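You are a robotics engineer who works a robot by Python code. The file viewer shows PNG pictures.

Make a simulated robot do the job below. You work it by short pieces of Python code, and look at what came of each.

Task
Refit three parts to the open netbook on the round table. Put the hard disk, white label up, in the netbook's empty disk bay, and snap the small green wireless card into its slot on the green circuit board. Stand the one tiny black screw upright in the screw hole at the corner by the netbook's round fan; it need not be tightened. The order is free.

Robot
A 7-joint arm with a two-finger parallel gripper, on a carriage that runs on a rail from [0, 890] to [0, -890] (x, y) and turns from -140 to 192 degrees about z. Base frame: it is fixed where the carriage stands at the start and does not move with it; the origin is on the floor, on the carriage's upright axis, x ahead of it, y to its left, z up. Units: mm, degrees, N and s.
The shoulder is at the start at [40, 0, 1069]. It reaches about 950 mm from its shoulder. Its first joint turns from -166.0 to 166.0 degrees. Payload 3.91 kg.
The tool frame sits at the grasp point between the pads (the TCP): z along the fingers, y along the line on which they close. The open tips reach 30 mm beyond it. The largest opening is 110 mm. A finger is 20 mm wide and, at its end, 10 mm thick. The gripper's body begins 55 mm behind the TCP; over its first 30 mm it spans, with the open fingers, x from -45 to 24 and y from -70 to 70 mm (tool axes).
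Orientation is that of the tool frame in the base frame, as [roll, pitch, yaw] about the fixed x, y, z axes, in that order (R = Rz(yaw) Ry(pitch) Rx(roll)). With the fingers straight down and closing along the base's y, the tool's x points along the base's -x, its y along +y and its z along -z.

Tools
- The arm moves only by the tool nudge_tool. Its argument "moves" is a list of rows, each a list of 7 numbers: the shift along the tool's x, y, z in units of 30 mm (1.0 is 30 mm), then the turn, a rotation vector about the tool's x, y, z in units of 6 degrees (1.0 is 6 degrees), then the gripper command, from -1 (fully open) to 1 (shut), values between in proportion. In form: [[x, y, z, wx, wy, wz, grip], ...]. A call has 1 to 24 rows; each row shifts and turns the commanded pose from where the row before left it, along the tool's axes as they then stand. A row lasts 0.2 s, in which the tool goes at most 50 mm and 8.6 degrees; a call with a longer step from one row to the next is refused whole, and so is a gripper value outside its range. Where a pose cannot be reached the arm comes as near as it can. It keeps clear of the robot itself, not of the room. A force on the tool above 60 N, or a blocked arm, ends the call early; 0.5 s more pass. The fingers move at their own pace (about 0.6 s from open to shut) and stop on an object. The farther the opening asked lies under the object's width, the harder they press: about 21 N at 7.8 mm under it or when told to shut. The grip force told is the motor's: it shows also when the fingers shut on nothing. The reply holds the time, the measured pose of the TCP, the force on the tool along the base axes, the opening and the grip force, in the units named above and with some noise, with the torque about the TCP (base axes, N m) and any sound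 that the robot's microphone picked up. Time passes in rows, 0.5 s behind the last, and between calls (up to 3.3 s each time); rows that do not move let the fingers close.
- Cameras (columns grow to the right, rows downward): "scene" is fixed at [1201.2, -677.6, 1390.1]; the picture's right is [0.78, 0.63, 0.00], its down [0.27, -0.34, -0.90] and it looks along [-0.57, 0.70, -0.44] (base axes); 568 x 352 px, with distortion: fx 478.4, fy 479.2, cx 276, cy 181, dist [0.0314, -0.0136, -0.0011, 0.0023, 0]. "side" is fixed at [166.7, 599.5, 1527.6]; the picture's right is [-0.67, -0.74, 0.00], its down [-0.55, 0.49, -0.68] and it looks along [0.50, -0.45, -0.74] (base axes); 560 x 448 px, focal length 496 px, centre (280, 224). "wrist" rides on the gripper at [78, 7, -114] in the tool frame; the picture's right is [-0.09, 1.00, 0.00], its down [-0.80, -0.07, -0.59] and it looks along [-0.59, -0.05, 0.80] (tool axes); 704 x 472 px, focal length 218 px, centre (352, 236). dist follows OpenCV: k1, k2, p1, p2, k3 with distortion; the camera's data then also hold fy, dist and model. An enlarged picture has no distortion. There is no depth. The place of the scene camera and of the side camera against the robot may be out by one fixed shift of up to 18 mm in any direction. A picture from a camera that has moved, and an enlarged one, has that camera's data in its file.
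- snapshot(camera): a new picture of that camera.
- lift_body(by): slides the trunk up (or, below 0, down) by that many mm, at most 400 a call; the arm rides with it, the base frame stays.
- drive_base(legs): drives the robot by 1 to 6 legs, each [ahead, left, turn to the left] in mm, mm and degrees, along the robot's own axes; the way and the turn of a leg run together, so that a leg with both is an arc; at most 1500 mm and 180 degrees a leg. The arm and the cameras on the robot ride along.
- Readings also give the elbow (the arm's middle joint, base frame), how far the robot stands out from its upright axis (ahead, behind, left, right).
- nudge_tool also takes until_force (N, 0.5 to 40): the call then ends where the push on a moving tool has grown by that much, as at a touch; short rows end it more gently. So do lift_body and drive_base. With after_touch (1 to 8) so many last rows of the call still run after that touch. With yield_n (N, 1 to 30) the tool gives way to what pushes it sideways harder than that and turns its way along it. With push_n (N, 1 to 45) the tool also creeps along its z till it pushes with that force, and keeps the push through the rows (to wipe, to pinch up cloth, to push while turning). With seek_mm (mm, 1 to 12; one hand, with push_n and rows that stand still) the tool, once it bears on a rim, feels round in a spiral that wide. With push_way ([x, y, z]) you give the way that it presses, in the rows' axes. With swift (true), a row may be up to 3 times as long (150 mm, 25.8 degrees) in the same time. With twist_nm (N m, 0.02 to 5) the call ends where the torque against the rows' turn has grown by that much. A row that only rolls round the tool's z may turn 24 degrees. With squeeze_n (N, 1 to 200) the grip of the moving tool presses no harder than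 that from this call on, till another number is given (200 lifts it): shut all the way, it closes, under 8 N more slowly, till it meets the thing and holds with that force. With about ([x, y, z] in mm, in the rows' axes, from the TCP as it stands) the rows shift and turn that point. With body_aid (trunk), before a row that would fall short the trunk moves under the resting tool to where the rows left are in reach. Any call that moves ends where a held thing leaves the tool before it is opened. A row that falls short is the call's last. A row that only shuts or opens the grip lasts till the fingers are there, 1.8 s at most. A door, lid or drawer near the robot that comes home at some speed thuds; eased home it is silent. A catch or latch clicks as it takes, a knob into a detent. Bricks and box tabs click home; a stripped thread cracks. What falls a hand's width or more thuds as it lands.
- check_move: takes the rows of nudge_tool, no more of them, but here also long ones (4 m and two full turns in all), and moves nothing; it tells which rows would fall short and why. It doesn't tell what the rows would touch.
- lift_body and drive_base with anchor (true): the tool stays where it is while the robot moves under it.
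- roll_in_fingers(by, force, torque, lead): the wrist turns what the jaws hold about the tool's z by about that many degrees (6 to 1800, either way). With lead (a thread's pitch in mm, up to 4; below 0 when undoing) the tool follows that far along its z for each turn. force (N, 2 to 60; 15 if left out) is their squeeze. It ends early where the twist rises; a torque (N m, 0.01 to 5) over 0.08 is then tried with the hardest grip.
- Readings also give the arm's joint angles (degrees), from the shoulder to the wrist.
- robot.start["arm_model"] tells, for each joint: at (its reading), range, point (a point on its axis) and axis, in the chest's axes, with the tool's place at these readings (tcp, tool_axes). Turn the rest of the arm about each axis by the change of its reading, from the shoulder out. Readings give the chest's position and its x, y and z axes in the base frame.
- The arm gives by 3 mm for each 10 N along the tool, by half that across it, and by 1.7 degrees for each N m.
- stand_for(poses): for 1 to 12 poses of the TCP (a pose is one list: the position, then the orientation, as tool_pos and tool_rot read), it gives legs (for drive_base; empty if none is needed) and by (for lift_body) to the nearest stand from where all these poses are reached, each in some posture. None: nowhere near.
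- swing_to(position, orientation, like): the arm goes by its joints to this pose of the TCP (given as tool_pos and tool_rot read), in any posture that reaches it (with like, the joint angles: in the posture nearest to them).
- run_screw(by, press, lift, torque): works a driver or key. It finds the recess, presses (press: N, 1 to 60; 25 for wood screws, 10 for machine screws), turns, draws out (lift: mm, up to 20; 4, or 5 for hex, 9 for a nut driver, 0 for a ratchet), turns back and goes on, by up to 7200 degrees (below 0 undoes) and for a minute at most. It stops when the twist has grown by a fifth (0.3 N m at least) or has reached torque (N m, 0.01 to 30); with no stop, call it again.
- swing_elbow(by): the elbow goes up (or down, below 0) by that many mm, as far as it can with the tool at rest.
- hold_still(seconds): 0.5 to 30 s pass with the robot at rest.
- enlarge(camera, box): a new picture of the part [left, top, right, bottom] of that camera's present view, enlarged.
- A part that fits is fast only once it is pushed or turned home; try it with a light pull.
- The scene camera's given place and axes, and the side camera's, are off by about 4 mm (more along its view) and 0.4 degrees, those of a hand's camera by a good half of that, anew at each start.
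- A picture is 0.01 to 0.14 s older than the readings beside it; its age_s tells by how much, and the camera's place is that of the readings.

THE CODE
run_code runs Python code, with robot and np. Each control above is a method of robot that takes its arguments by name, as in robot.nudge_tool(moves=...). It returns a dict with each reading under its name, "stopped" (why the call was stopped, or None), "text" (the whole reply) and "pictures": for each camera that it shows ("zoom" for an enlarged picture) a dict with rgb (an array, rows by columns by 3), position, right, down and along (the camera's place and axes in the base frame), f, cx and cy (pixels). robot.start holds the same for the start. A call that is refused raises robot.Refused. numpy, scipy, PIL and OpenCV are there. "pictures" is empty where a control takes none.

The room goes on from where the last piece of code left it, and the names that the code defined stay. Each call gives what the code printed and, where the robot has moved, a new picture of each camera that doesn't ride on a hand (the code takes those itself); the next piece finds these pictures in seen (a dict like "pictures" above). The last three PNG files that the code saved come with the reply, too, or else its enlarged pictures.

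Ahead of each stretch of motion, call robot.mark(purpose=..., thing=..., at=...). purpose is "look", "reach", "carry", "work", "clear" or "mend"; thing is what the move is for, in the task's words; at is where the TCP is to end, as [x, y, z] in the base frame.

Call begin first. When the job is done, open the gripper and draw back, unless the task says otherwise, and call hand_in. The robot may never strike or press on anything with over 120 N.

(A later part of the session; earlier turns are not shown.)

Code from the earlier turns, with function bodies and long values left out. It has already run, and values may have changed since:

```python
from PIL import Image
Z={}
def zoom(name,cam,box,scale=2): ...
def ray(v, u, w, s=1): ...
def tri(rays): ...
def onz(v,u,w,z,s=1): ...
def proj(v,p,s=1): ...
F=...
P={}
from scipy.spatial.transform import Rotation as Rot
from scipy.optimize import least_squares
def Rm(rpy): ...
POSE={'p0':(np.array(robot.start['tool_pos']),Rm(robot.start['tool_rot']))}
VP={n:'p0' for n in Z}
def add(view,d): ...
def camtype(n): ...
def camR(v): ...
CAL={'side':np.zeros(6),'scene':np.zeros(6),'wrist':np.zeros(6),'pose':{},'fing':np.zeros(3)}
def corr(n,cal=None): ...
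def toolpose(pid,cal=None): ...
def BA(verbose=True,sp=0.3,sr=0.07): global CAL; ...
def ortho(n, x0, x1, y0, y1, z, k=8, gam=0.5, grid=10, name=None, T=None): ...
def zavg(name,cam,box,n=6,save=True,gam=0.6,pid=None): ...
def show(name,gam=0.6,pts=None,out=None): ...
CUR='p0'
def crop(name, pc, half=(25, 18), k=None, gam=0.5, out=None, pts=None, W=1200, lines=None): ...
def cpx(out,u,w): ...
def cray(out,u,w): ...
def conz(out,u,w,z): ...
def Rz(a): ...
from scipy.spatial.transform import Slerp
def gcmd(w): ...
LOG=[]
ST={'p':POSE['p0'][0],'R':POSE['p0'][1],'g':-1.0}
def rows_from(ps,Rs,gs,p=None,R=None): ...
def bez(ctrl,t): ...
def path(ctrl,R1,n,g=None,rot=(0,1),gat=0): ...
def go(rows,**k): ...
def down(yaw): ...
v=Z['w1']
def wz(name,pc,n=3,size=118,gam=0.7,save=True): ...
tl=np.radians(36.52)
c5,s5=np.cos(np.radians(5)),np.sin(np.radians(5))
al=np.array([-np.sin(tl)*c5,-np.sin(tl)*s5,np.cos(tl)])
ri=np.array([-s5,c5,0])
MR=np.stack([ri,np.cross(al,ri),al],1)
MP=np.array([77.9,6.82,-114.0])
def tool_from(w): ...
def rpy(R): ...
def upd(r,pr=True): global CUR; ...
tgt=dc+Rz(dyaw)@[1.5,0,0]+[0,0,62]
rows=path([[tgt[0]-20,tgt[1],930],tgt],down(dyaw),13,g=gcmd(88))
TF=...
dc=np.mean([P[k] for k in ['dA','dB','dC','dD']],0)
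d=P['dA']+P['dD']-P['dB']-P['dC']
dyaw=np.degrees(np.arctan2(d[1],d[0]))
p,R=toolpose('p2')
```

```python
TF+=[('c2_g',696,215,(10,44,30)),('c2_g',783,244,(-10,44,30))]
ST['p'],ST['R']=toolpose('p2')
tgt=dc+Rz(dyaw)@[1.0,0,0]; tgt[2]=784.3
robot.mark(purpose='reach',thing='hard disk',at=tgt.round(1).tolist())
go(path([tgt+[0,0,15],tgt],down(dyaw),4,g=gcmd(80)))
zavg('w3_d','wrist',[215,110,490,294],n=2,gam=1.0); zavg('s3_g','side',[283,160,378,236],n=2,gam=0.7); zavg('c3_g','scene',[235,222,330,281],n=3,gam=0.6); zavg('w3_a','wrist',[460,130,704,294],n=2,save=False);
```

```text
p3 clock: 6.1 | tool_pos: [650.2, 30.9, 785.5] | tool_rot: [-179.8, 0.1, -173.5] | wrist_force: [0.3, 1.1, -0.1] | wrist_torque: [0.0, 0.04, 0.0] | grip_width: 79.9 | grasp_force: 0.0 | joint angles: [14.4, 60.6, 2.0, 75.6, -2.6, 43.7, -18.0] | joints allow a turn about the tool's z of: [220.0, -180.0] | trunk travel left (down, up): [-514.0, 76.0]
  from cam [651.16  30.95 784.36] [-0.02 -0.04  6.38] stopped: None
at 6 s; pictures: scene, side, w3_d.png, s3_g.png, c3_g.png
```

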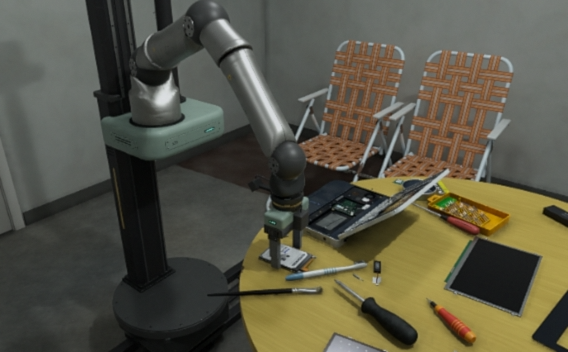

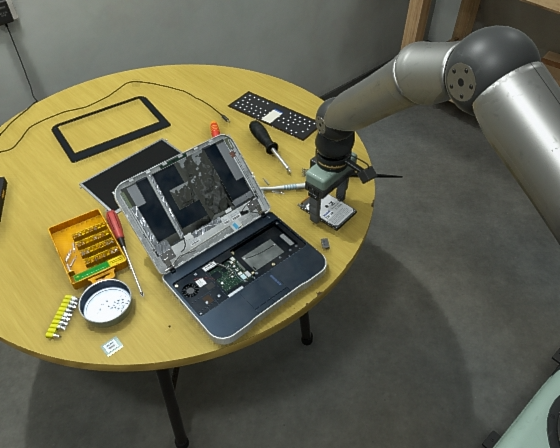

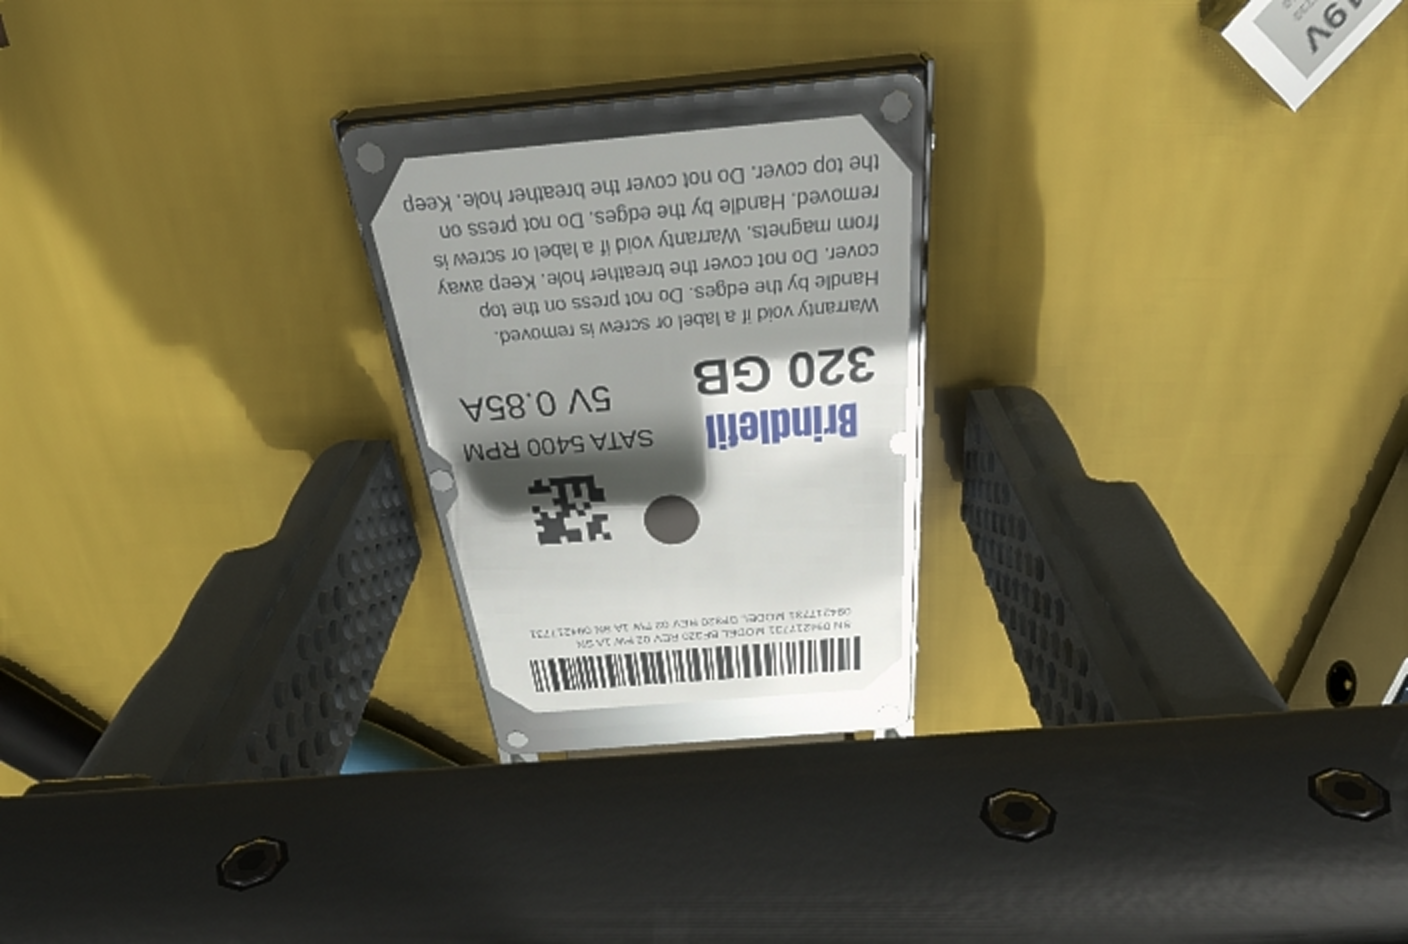

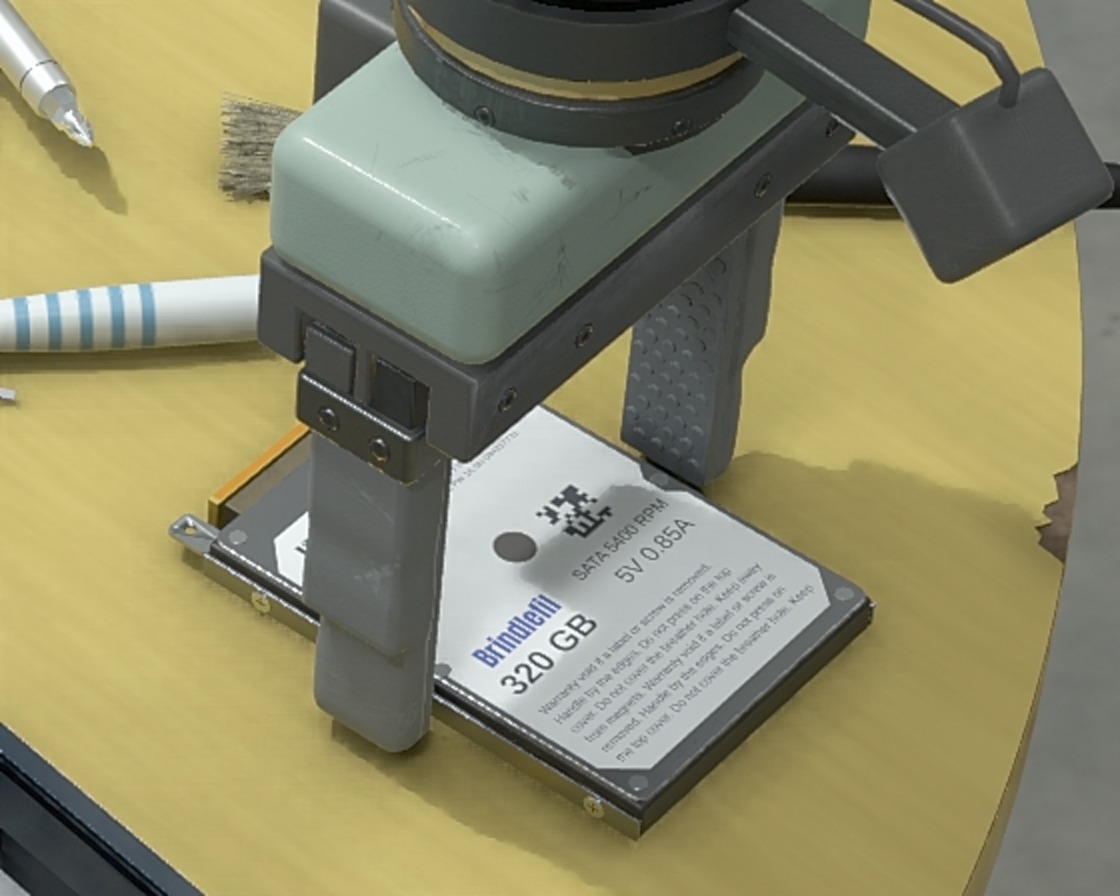

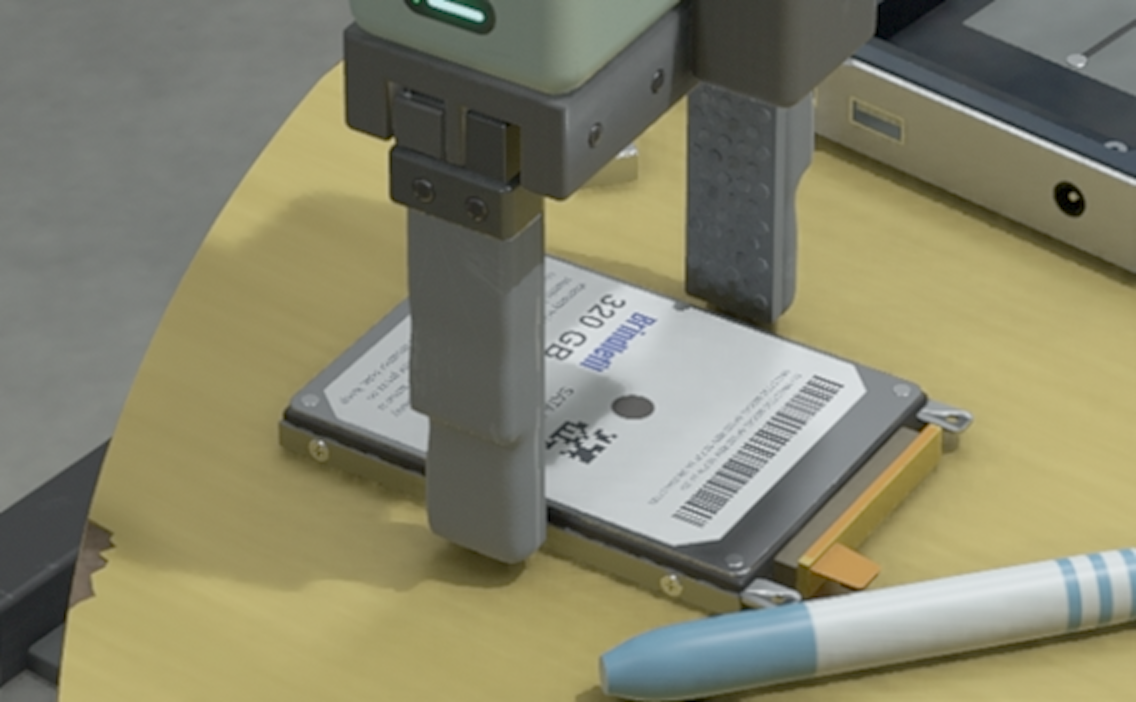

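```python
from scipy.ndimage import map_coordinates
from scipy.optimize import minimize
def gray(v):
    return np.sqrt(np.clip(v['rgb'].astype(np.float32).mean(2),0,255)/255.)
def samp(v,g,pts):
    uv=proj(v,pts)-0.5; return map_coordinates(g,[uv[...,1],uv[...,0]],order=1,mode='nearest')
ANG=np.linspace(0,2*np.pi,48,endpoint=False); CIR=np.stack([np.cos(ANG),np.sin(ANG),0*ANG],1)
def ring(n,p,r,sign=1,search=3,v=None):
    v=v or corr(n); g=gray(v); p=np.array(p,float)
    def sc(c,r,full=False):
        a=samp(v,g,c[...,None,:]+CIR*(r-.22))-samp(v,g,c[...,None,:]+CIR*(r+.22)); a=a*sign
        return a if full else (np.sign(a)*np.abs(a)**0.7).mean(-1)
    s=np.arange(-search,search+.01,0.15); G=p+np.stack(list(np.meshgrid(s,s))+[np.zeros((len(s),len(s)))],-1)
    S=sc(G,r); c=G.reshape(-1,3)[S.argmax()]
    o=minimize(lambda x:-sc(c+[x[0],x[1],0],r+x[2]),[0,0,0],method='Nelder-Mead',options=dict(initial_simplex=np.vstack([np.zeros(3),np.eye(3)*0.1]),xatol=0.003))
    c=c+[o.x[0],o.x[1],0]; a=sc(c,r+o.x[2],True)
    return c,r+o.x[2],np.percentile(a,12),proj(v,c,2)
RAD=dict(hole=2.9,b7=2.9,b1=2.5,b2=2.5,b3=2.5,b5=2.5,b8=2.5,b9=2.5,b10=2.5,b13=2.5,b4=1.7,b6=1.7,b11=1.7,b12=1.7,postF=3.0,postB=3.0)
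def auto(n,keys=None,search=3,pr=True):
    v=corr(n); H,W=v['rgb'].shape[:2]; out={}
    for k in keys or RAD:
        if (P[k]-v['position'])@v['along']<=0: continue
        u=proj(v,P[k])
        if not(10<u[0]<W-10 and 10<u[1]<H-10): continue
        c,r,q,uv=ring(n,P[k],RAD[k],search=search)
        ok=q>0.035 and abs(r-RAD[k])<0.25
        if pr: print(' ',n,k,c[:2]-P[k][:2],round(r,2),round(float(q),3),ok)
        if ok: out[k]=tuple(uv)
    add(n,out); return out
for n in ['s_bay','s_board','c_bay','w0_a','w0_b','w1_a','w1_b','w1_d','w2_a']: print(n,list(auto(n,[k for k in RAD if not k.startswith('post')],search=1,pr=False)))
auto('w3_a',[k for k in RAD if not k.startswith('post')])
add('w3_d',dict(ddot=(672,519),dA=(517,739.5),dB=(370.5,157.5),dC=(896,106),dD=(889,713),dE=(441.5,480.5)))
BA(False)
dc=np.mean([P[k] for k in ['dA','dB','dC','dD']],0); d=P['dA']+P['dD']-P['dB']-P['dC']; dyaw=np.degrees(np.arctan2(d[1],d[0])); print(dc,dyaw,P['hole'],P['b10'],P['foil1'],P['card1'])
p,R=toolpose('p3'); print(p,rpy(R),R.T@(dc-p))
```

```text
s_bay ['b7', 'b5', 'b8', 'b9', 'b10', 'b13', 'b6', 'b11', 'b12']
s_board ['hole', 'b1', 'b2', 'b3', 'b5', 'b4', 'b6']
c_bay ['hole', 'b7', 'b1', 'b2', 'b3', 'b5', 'b8', 'b9', 'b10', 'b6', 'b11', 'b12']
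w0_a ['hole', 'b7', 'b1', 'b2', 'b3', 'b5', 'b8', 'b9', 'b10', 'b6', 'b11', 'b12']
w0_b ['hole', 'b1', 'b2', 'b3', 'b4']
w1_a ['hole', 'b1', 'b2', 'b3', 'b10', 'b13', 'b6', 'b11']
w1_b ['hole', 'b1', 'b2', 'b3', 'b4']
w1_d ['b13']
w2_a ['b7', 'b1', 'b5', 'b8', 'b9', 'b10', 'b13', 'b6', 'b11', 'b12']
  w3_a b7 [0.26 0.85] 2.78 0.297 True
  w3_a b8 [0.25 0.9 ] 2.34 0.199 True
  w3_a b9 [0.29 0.76] 2.36 0.274 True
  w3_a b10 [0.3  0.71] 2.37 0.284 True
  w3_a b13 [0.23 0.91] 2.2 -0.001 False
  w3_a b11 [0.24 0.69] 1.57 0.298 True
  w3_a b12 [0.22 0.77] 1.56 0.285 True
cost 57.045789700825395 434
{'side': array([-2.28, 10.7 , -4.23, -0.07, -0.04,  0.09]), 'scene': array([-1.13,  2.76, 13.02, -0.45, -0.22,  0.17]), 'wrist': array([ 2.74,  1.57, -0.04, -0.05,  0.03,  0.07]), 'fing': array([-0.32,  0.92,  0.01]), 'shift': array([-5.83,  6.9 , -6.16]), 'pose': {'p0': array([-0.02, -0.05, -0.09,  0.05,  0.08, -0.  ]), 'p1': array([ 0.25,  0.13,  0.13,  0.01, -0.1 ,  0.  ]), 'p2': array([-0.11,  0.13,  0.07, -0.03,  0.02,  0.02]), 'p3': array([-0.1 , -0.23, -0.11, -0.04, -0.02,  0.  ])}}
resid w0_a postF [ 1.42 -2.07]
resid w0_fing tip [-2.36  4.21]
[649.55  29.3  758.26] 6.505008057762331 [690.92 392.34 767.41] [612.49 160.58 767.43] [668.03 181.43 756.93] [657.85 526.67 749.23]
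[651.07  30.72 784.25] [-0.06 -0.05  6.38] [ 1.69 -1.22 25.99]
at 6 s; pictures: none, as the robot has not moved
```

```python
ST['p'],ST['R']=toolpose('p3')
r=go([[0,0,0,0,0,0,1.0]])
zavg('w4_d','wrist',[215,110,490,294],n=2,gam=1.0,save=False)
assert 64<r['grip_width']<74
pm=(P['postF']+P['postB'])/2; d=P['postB']-P['postF']; nyaw=np.degrees(np.arctan2(d[1],d[0])); print(pm,nyaw)
bayc=pm-Rz(nyaw)@[0,58.2,0]; print(bayc)
tgt=bayc+Rz(nyaw)@[0,1.7,0]; tgt[2]=815
ST['p'],ST['R']=toolpose('p3')
rows=path([ST['p']+[0,0,85],[652,90,870],tgt+[0,0,55],tgt],down(90+nyaw),24,rot=(0.06,0.93))
print(np.abs(np.array(rows)).max(0)); print(robot.check_move(moves=rows)['text'])
```

```text
p4 clock: 7.1 | tool_pos: [650.2, 30.7, 785.5] | tool_rot: [-179.9, 0.1, -173.5] | wrist_force: [0.7, -0.2, 0.6] | mean force: [0.3, -0.16, 0.07] | wrist_torque: [0.07, -0.02, -0.01] | grip_width: 71.1 | grasp_force: 20.6 | joint angles: [14.5, 60.6, 2.1, 75.6, -2.5, 43.8, -18.1] | joints allow a turn about the tool's z of: [220.0, -180.0] | trunk travel left (down, up): [-514.0, 76.0]
  from cam [651.14  30.78 784.45] [ 0.1  -0.05  6.37] stopped: None
[654.78 263.78 761.88] -1.4300559380364106
[653.33 205.6  761.88]
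[0.42 0.39 0.35 0.   0.   0.98 1.  ]
every row is in reach
at 7 s; pictures: scene, side, 154_zoom.png, 155_zoom.png
```

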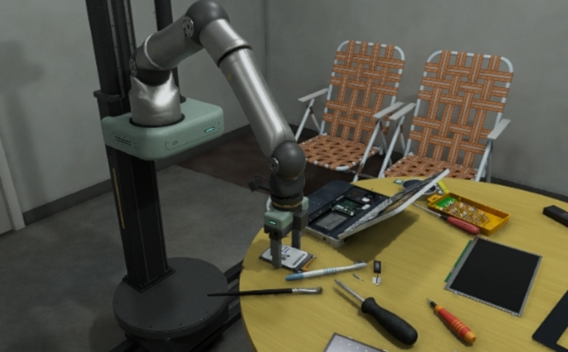

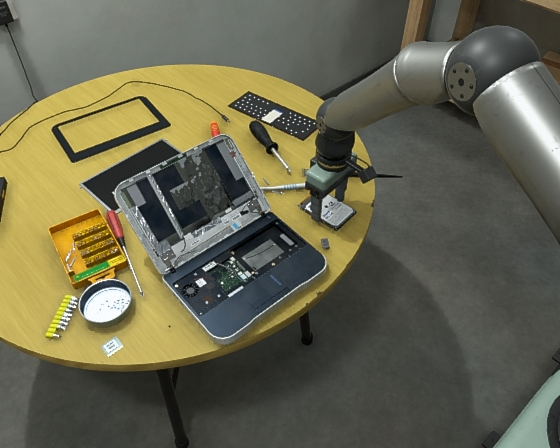

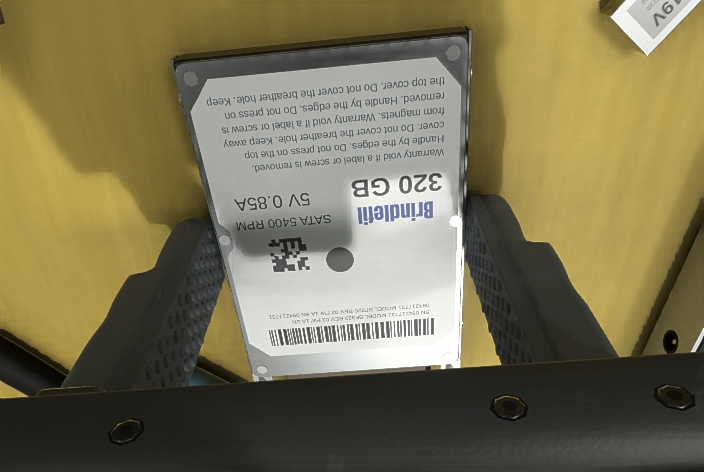

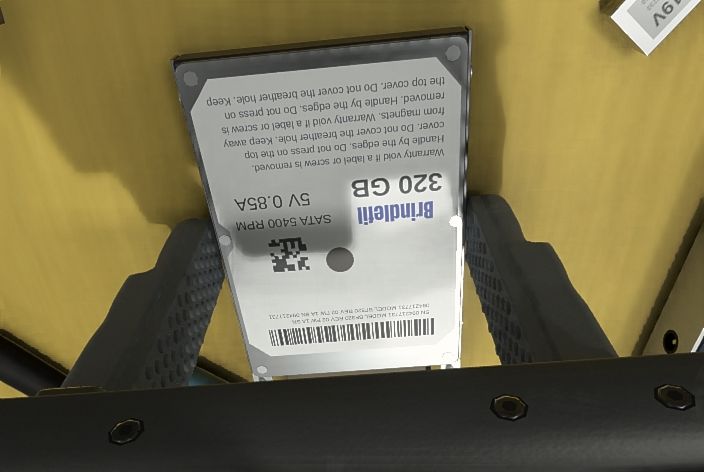

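```python
ROWS=[]
def go(rows,**k):
    r=robot.nudge_tool(moves=rows,**k); ST['g']=rows[-1][6]; a=CUR; upd(r); ROWS.append((a,CUR,np.array(rows),k)); return r
robot.mark(purpose='carry',thing='hard disk',at=[653.4,207.3,802])
rows=path([ST['p']+[0,0,85],[652,90,870],tgt+[0,0,55],tgt],down(90+nyaw),19,rot=(0.06,0.93))
print(tgt)
go(rows)
zavg('w5_d','wrist',[195,80,510,291],n=3,gam=0.6); zavg('s5_g','side',[220,205,315,281],n=3,gam=0.6); zavg('c5_g','scene',[285,180,380,239],n=3,gam=0.6);
```

```text
[653.37 207.3  815.  ]
p5 clock: 11.9 | tool_pos: [650.9, 206.6, 817.3] | tool_rot: [180.0, -0.1, -91.3] | wrist_force: [0.3, 0.0, -1.1] | wrist_torque: [-0.02, -0.01, -0.02] | grip_width: 71.1 | grasp_force: 21.5 | joint angles: [9.1, 57.2, 19.5, 80.4, -23.0, 46.3, -70.6] | joints allow a turn about the tool's z of: [290.0, -120.0] | trunk travel left (down, up): [-514.0, 76.0]
  from cam [651.31 205.53 816.16] [ 0.1   0.09 88.61] stopped: None
at 12 s; pictures: scene, side, w5_d.png, s5_g.png, c5_g.png
```

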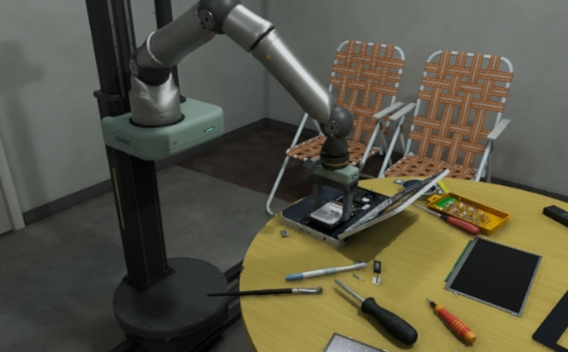

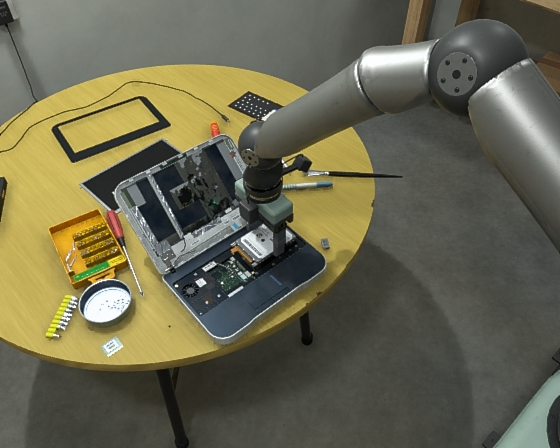

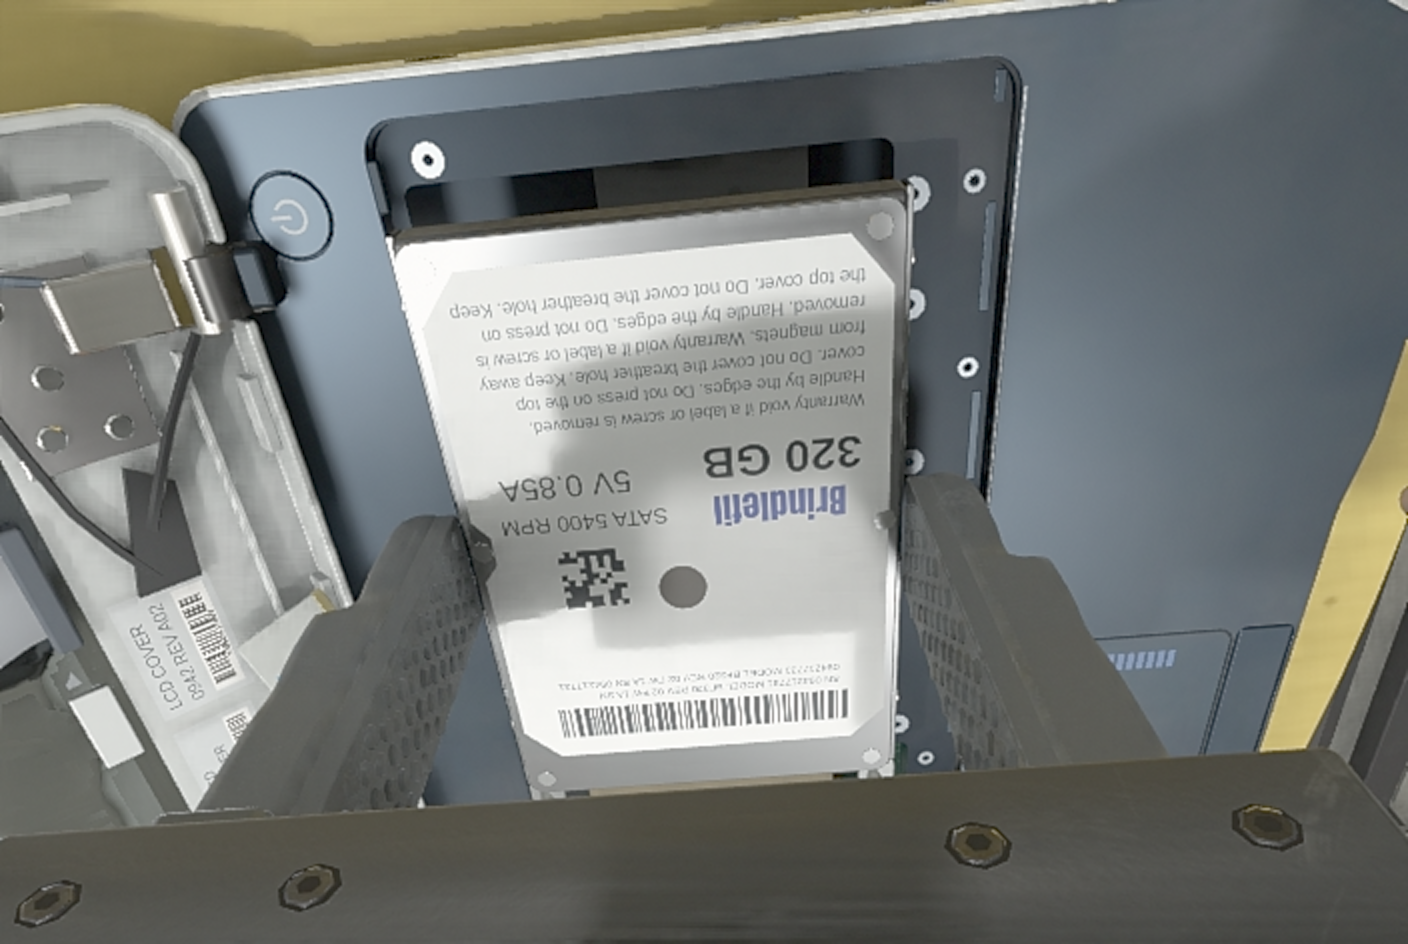

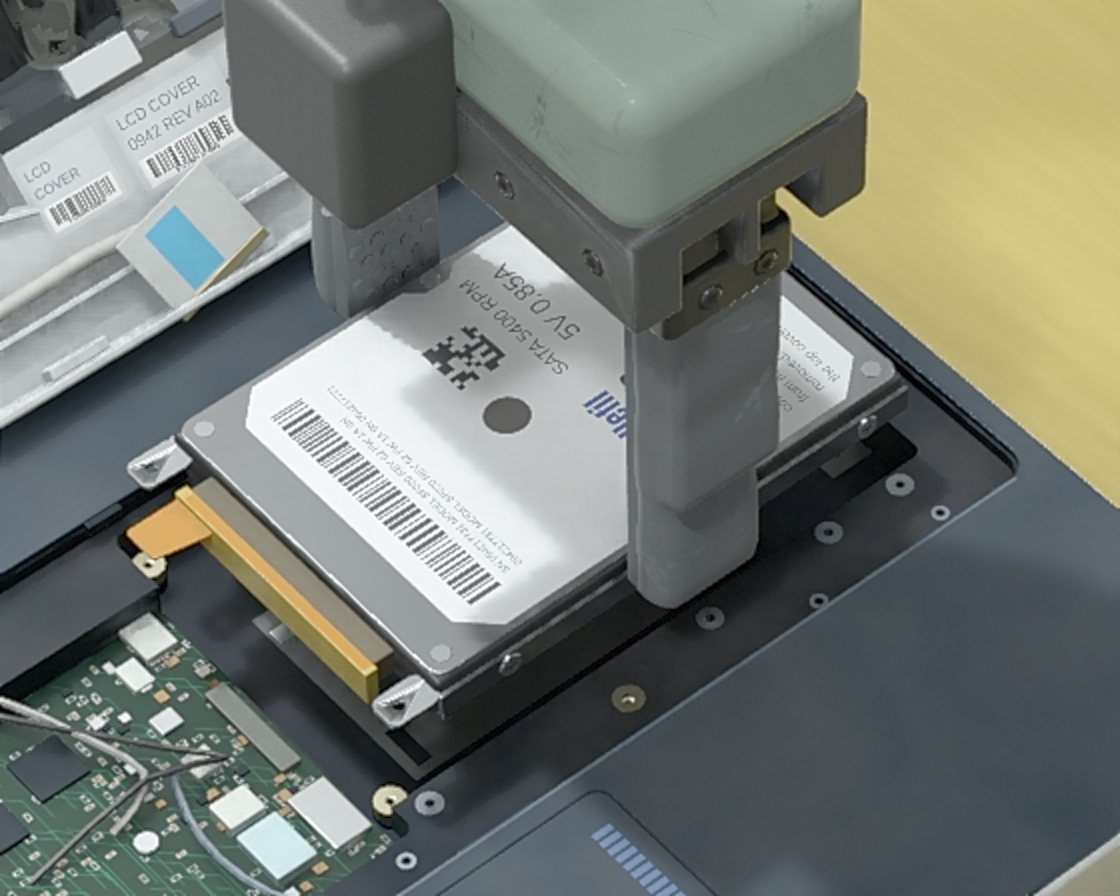

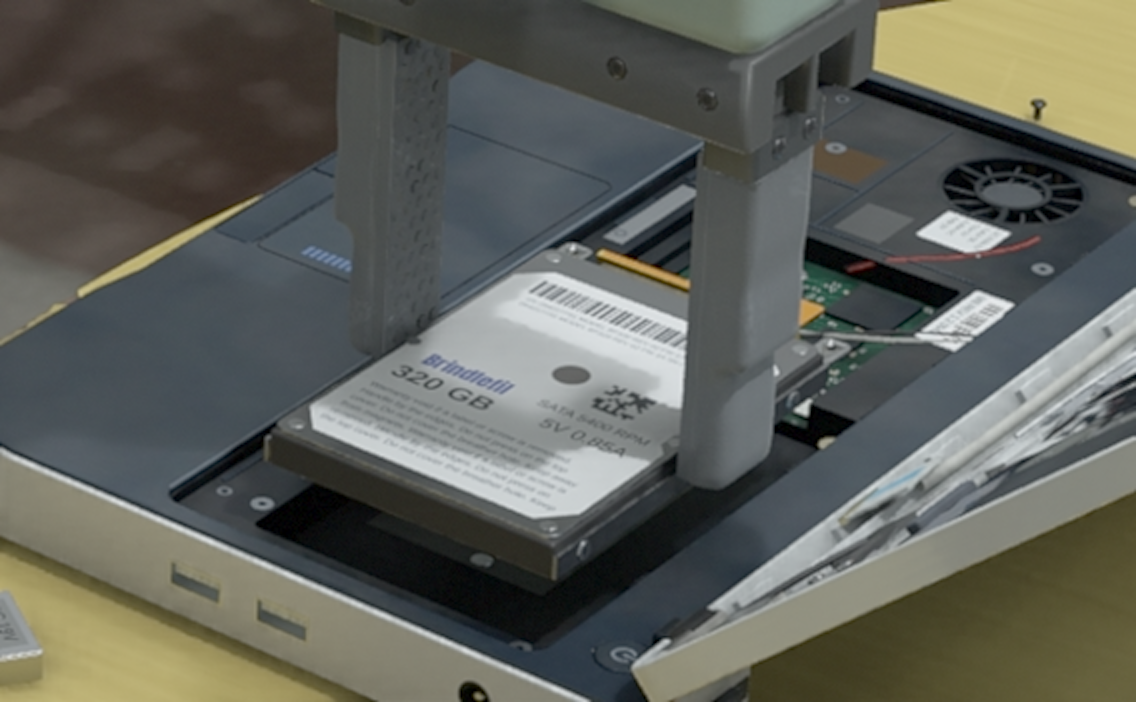

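```python
auto('w5_d',['b13','b11','b12','b6'])
add('w5_d',dict(hA=(546,779),hC=(880.5,226),hD=(871.5,756),hdot=(683,586.5)))
add('s5_g',dict(hA=(205,429),hC=(871.5,369),hD=(440.5,653),hdot=(507,415)))
add('c5_g',dict(hA=(801,349.5),hB=(549.5,529),hC=(298.5,425.5),hD=(555.5,258),hdot=(571.5,375)))
BA(False)
p,R=toolpose('p5'); print(p,rpy(R))
def kabsch(A,B):
    a=A.mean(0);b=B.mean(0);R=Rot.align_vectors(B-b,A-a)[0].as_matrix(); return b-R@a,R
dc=np.mean([P[k] for k in ['dA','dB','dC','dD']],0); d=P['dA']+P['dD']-P['dB']-P['dC']; dyaw=np.degrees(np.arctan2(d[1],d[0]))
DM={k:Rz(-dyaw)@(P['d'+k]-dc) for k in ['A','B','C','D','dot']}
t,Rd=kabsch(np.array([DM[k] for k in ['A','C','D','dot']]),np.array([P['h'+k] for k in ['A','C','D','dot']])); print('disk',t,Rot.from_matrix(Rd).as_euler('xyz',degrees=True),'in tool',R.T@(t-p))
pm=(P['postF']+P['postB'])/2; d=P['postB']-P['postF']; nyaw=np.degrees(np.arctan2(d[1],d[0])); print(pm,nyaw)
zd=P['b10'][2]-0.15
NT=(np.array([pm[0],pm[1],zd]),Rz(nyaw))
print('disk in netbook frame',NT[1].T@(t-NT[0]))
a=ortho('w5_d',-48,48,-122,-92,0,k=10,T=NT,gam=0.5); b=ortho('s_bay2',-48,48,-122,-92,0,k=10,T=NT); c=ortho('w2_a',-48,48,-122,-92,0,k=10,T=NT);e=ortho('w2_a',-48,48,-20,10,0,k=10,T=NT)
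Image.fromarray(np.hstack([a,b,c,e])).save('o1.png')
```

```text
w5_d b13 [-1.72 -1.34] 2.43 0.418 True
  w5_d b11 [-1.71 -1.23] 1.61 0.329 True
  w5_d b12 [-1.73 -1.21] 1.64 0.369 True
  w5_d b6 [-1.71 -0.94] 1.73 0.233 True
cost 72.29481471526312 472
{'side': array([-1.61, 10.73, -2.71, -0.07, -0.03,  0.05]), 'scene': array([-0.89,  3.19, 14.9 , -0.43, -0.26,  0.17]), 'wrist': array([ 2.63,  1.65,  0.24, -0.01,  0.05,  0.04]), 'fing': array([-0.34,  0.83,  0.01]), 'shift': array([-5.89,  6.74, -6.81]), 'pose': {'p0': array([ 0.06, -0.04, -0.25,  0.04,  0.07, -0.01]), 'p1': array([ 0.26, -0.05,  0.09, -0.01, -0.1 , -0.01]), 'p2': array([-0.54, -0.06,  0.16, -0.03,  0.03,  0.03]), 'p3': array([-0.55, -0.42,  0.02, -0.03, -0.01,  0.01]), 'p5': array([ 0.98,  0.8 , -0.03, -0.  , -0.03,  0.03])}}
resid w0_a postF [ 1.44 -2.08]
resid w0_fing tip [-2.04  4.4 ]
[652.29 206.34 816.14] [ 0.07  0.09 88.64]
disk [652.32 204.93 789.63] [-0.09  0.06 88.76] in tool [ 1.37 -0.09 26.5 ]
[654.15 263.17 762.  ] -1.4042028306009537
disk in netbook frame [ -0.41 -58.27  22.23]
at 12 s; pictures: o1.png
```

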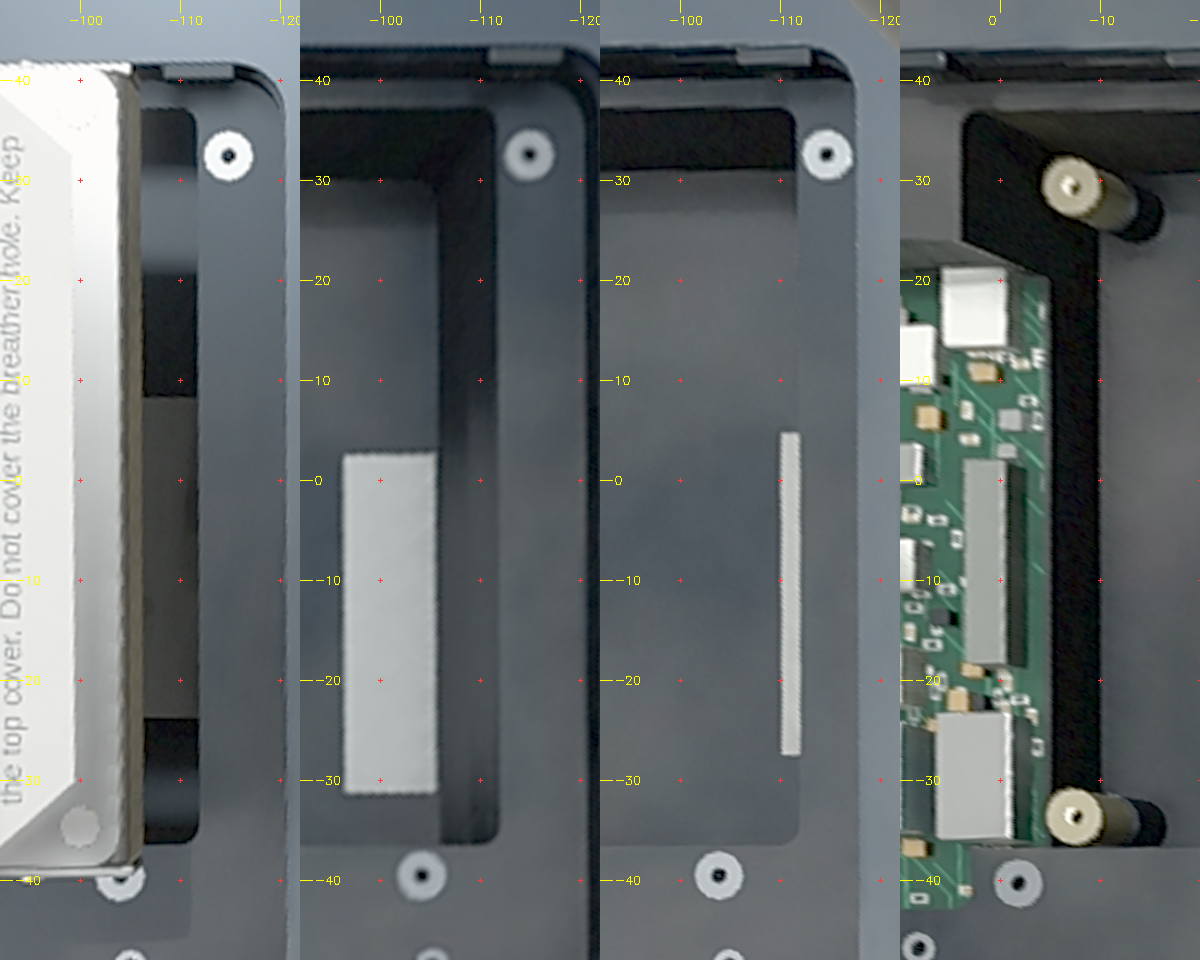

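```python
HT=(R.T@(t-p),R.T@Rd)
def pnp(views,pid=None,sp=1.5,sr=0.08,pr=True):
    pid=pid or CUR
    ob=[(n,P[k],np.array([u,w])) for k in F for (n,u,w) in F[k] if n in views and k in P]
    def res(e):
        CAL['pose'][pid]=e; C={n:corr(n) for n in views}
        return np.concatenate([(proj(C[n],X,2)-uv)/0.6 for n,X,uv in ob]+[e/np.array([sp]*3+[sr]*3)])
    s=least_squares(res,np.zeros(6),loss='soft_l1',f_scale=2); CAL['pose'][pid]=s.x
    p,R=toolpose(pid)
    if pid==CUR: ST['p'],ST['R']=p,R
    if pr: print('pnp',pid,len(ob),'pts rms',round(float(np.sqrt((s.fun[:-6]**2).mean())*0.6),2),'corr',s.x,'->',p,rpy(R),'sd',np.sqrt(np.diag(np.linalg.inv(s.jac.T@s.jac)))[:3])
    return p,R
ST['p'],ST['R']=p,R
tgt=p+NT[1]@[0.75,0.6,-11]; print(tgt)
go(path([tgt+[0,0,5],tgt],down(90+nyaw-0.1),4))
zavg('w6_d','wrist',[195,80,510,291],n=3,gam=0.6); zavg('s6_g','side',[220,205,315,281],n=3,gam=0.6); zavg('c6_g','scene',[285,180,380,239],n=3,gam=0.6);
auto('w6_d',['b13','b11','b12','b6','b10','b9','b8','b5']); p,R=pnp(['w6_d'])
print('disk in netbook frame',NT[1].T@(p+R@HT[0]-NT[0]),Rot.from_matrix(NT[1].T@R@HT[1]).as_euler('xyz',degrees=True))
```

```text
[653.05 206.92 805.14]
p6 clock: 12.9 | tool_pos: [651.3, 208.1, 804.8] | tool_rot: [180.0, -0.1, -91.3] | wrist_force: [-0.6, 0.0, -1.5] | wrist_torque: [-0.01, -0.01, 0.01] | grip_width: 71.1 | grasp_force: 21.7 | joint angles: [8.7, 58.3, 19.2, 80.1, -23.2, 45.5, -70.3] | joints allow a turn about the tool's z of: [290.0, -120.0] | trunk travel left (down, up): [-514.0, 76.0]
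  from cam [652.54 207.61 804.82] [-0.08  0.14 88.56] stopped: None
  w6_d b13 [-0.01 -0.48] 2.39 0.417 True
  w6_d b11 [ 0.43 -0.43] 1.59 0.339 True
  w6_d b12 [ 0.45 -0.6 ] 1.62 0.382 True
  w6_d b6 [ 0.53 -2.97] 1.75 -0.007 False
  w6_d b10 [ 0.39 -0.44] 2.38 0.014 False
  w6_d b9 [ 0.36 -0.53] 2.39 0.091 True
  w6_d b8 [ 0.46 -0.54] 2.46 -0.003 False
  w6_d b5 [ 0.39 -1.02] 2.34 0.165 True
pnp p6 5 pts rms 0.14 corr [-0.25  0.35  0.79  0.   -0.    0.03] -> [652.29 207.96 805.61] [-0.09  0.14 88.59] sd [0.07 0.07 0.15]
disk in netbook frame [ -0.37 -56.67  11.7 ] [-0.25  0.11 90.11]
at 13 s; pictures: scene, side, w6_d.png, s6_g.png, c6_g.png
```

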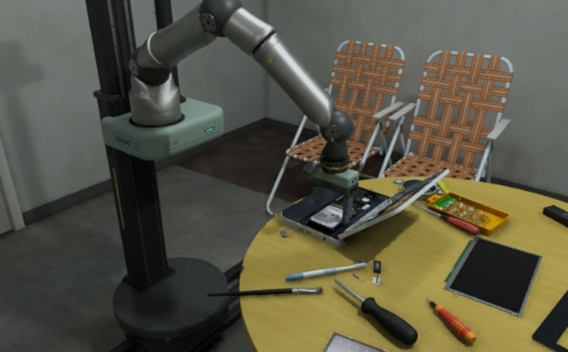

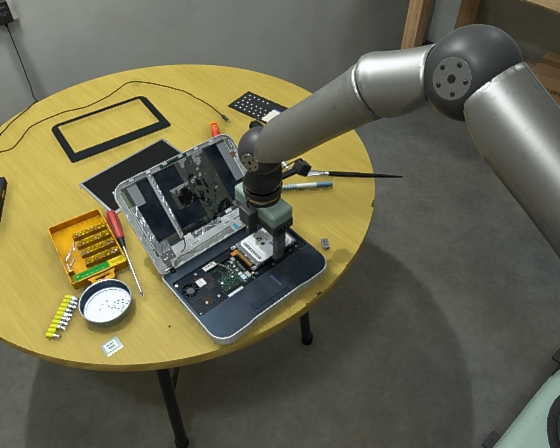

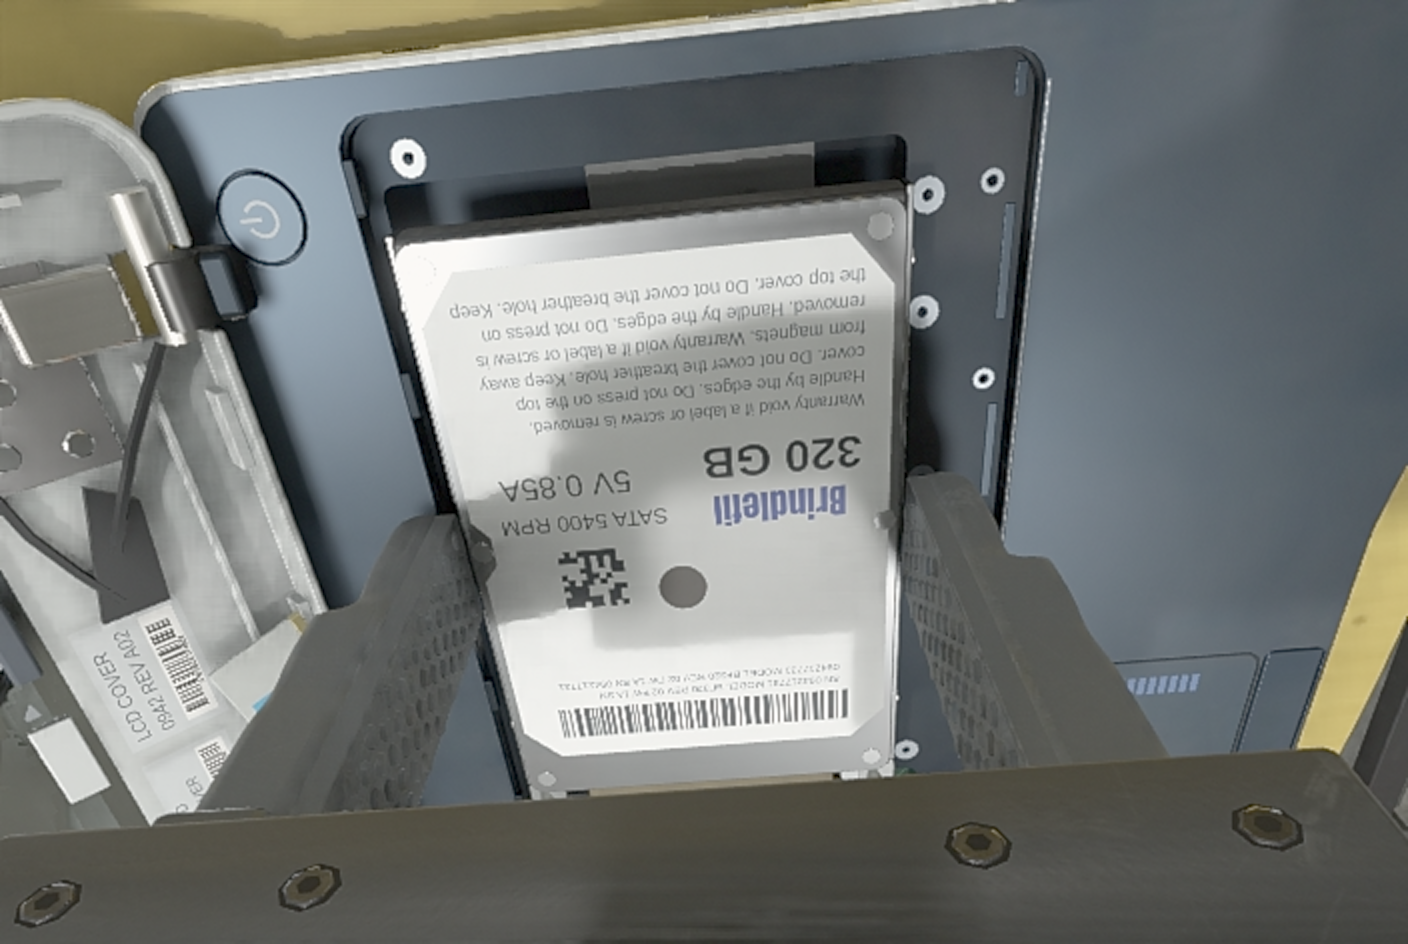

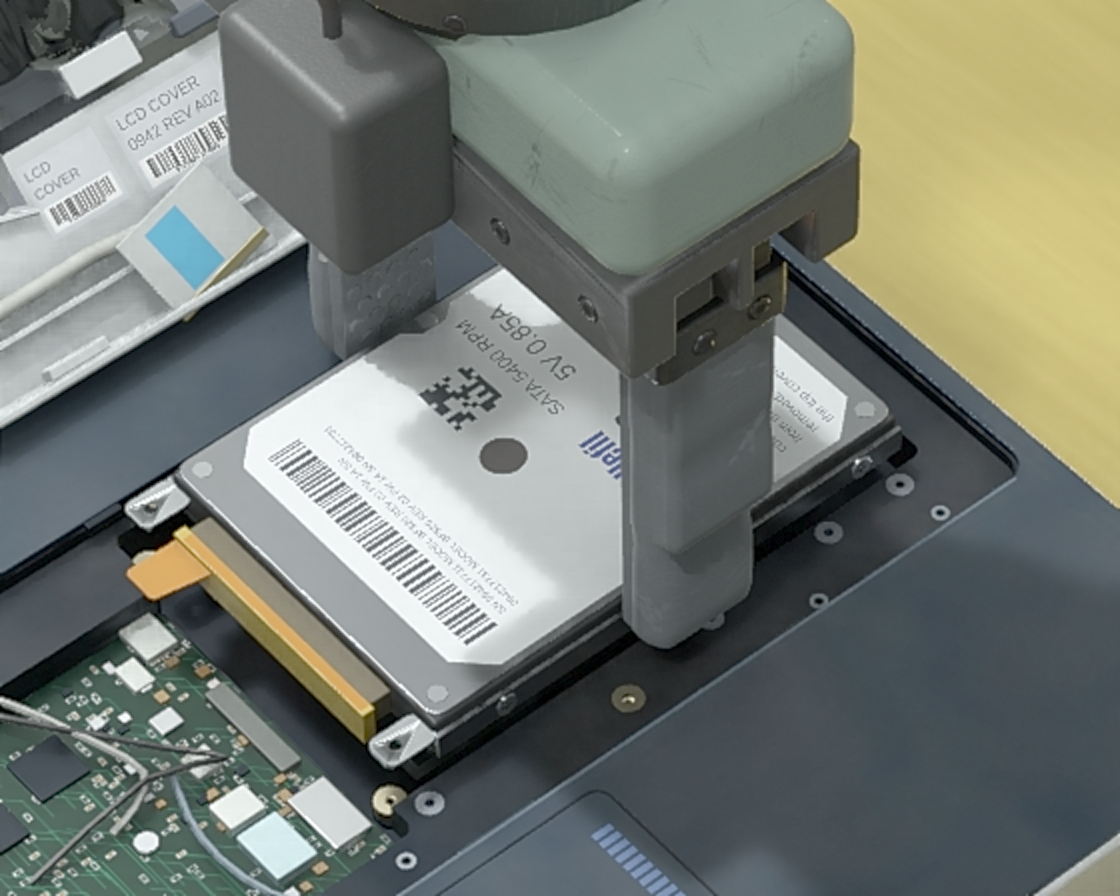

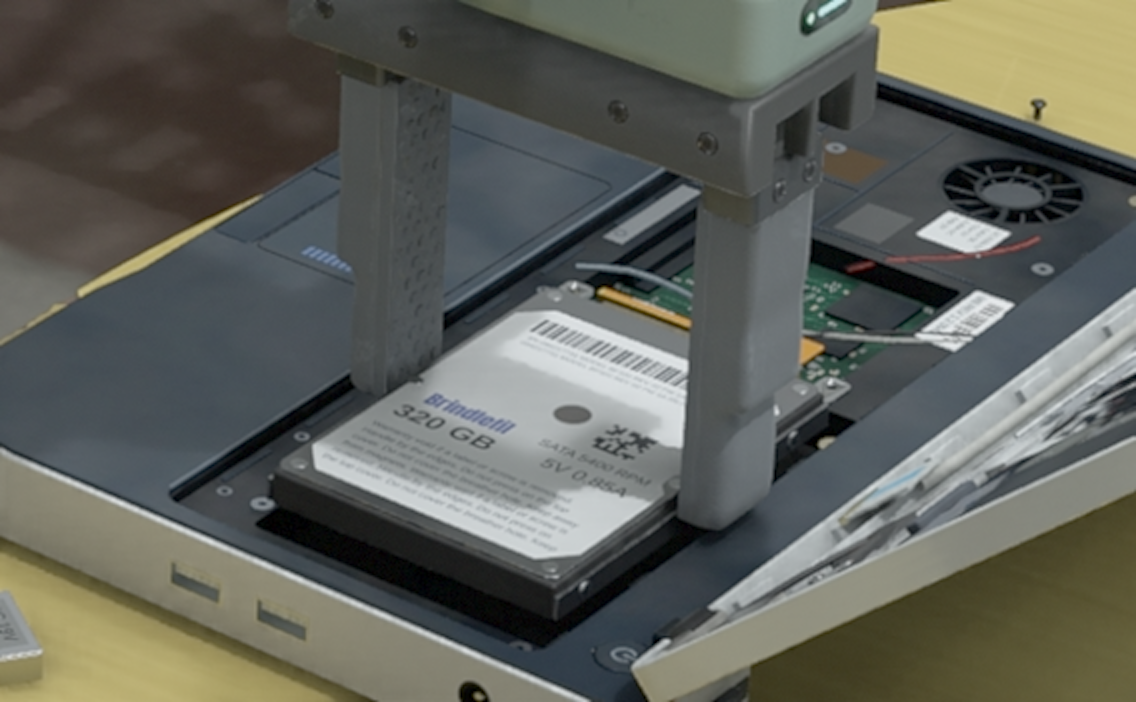

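```python
def lin(ds,g=None,R1=None):
    ps=ST['p']+np.cumsum(np.array(ds,float),0); return rows_from(ps,[ST['R'] if R1 is None else R1]*len(ps),[ST['g'] if g is None else g]*len(ps))
ds=[NT[1]@[0.35,-0.45,-0.6]]*2+[[0,0,-0.6]]*7
go(lin(ds),until_force=2.5)
zavg('w7_d','wrist',[195,80,510,291],n=3,gam=0.6); zavg('s7_g','side',[220,205,315,281],n=3,gam=0.6); zavg('c7_g','scene',[285,180,380,239],n=3,gam=0.6);
auto('w7_d',['b13','b11','b12','b10','b9','b5']); p,R=pnp(['w7_d'])
print('disk in netbook frame',NT[1].T@(p+R@HT[0]-NT[0]),Rot.from_matrix(NT[1].T@R@HT[1]).as_euler('xyz',degrees=True))
```

```text
p7 clock: 14.7 | tool_pos: [653.4, 206.7, 802.9] | tool_rot: [-179.9, -0.1, -91.3] | wrist_force: [-0.6, -0.6, -0.5] | wrist_torque: [-0.02, -0.04, -0.03] | grip_width: 71.1 | grasp_force: 21.0 | joint angles: [8.7, 58.7, 19.1, 79.8, -23.3, 45.3, -70.4] | joints allow a turn about the tool's z of: [290.0, -120.0] | trunk travel left (down, up): [-514.0, 76.0] | stopped in row 7: the force on the tool changed by as much as was asked; the commanded pose now lies on the row's line, as far along as the tool got
  from cam [652.67 205.84 802.19] [-0.04  0.09 88.61] stopped: stopped in row 7: the force on the tool changed by as much as was asked; the commanded pose now lies on the row's line, as far along as the tool got
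  w7_d b13 [-0.6  -0.96] 2.41 0.428 True
  w7_d b11 [-0.41 -0.92] 1.58 0.336 True
  w7_d b12 [-0.44 -1.01] 1.63 0.388 True
  w7_d b10 [-0.45 -0.92] 2.39 0.353 True
  w7_d b9 [-0.45 -0.97] 2.4 0.312 True
  w7_d b5 [-0.42 -1.16] 2.41 0.192 True
pnp p7 6 pts rms 0.11 corr [ 0.49  0.89  0.32  0.   -0.    0.02] -> [653.17 206.73 802.51] [-0.04  0.08 88.63] sd [0.07 0.06 0.14]
disk in netbook frame [  0.51 -57.85   8.6 ] [-0.2   0.05 90.15]
at 15 s; pictures: scene, side, w7_d.png, s7_g.png, c7_g.png
```

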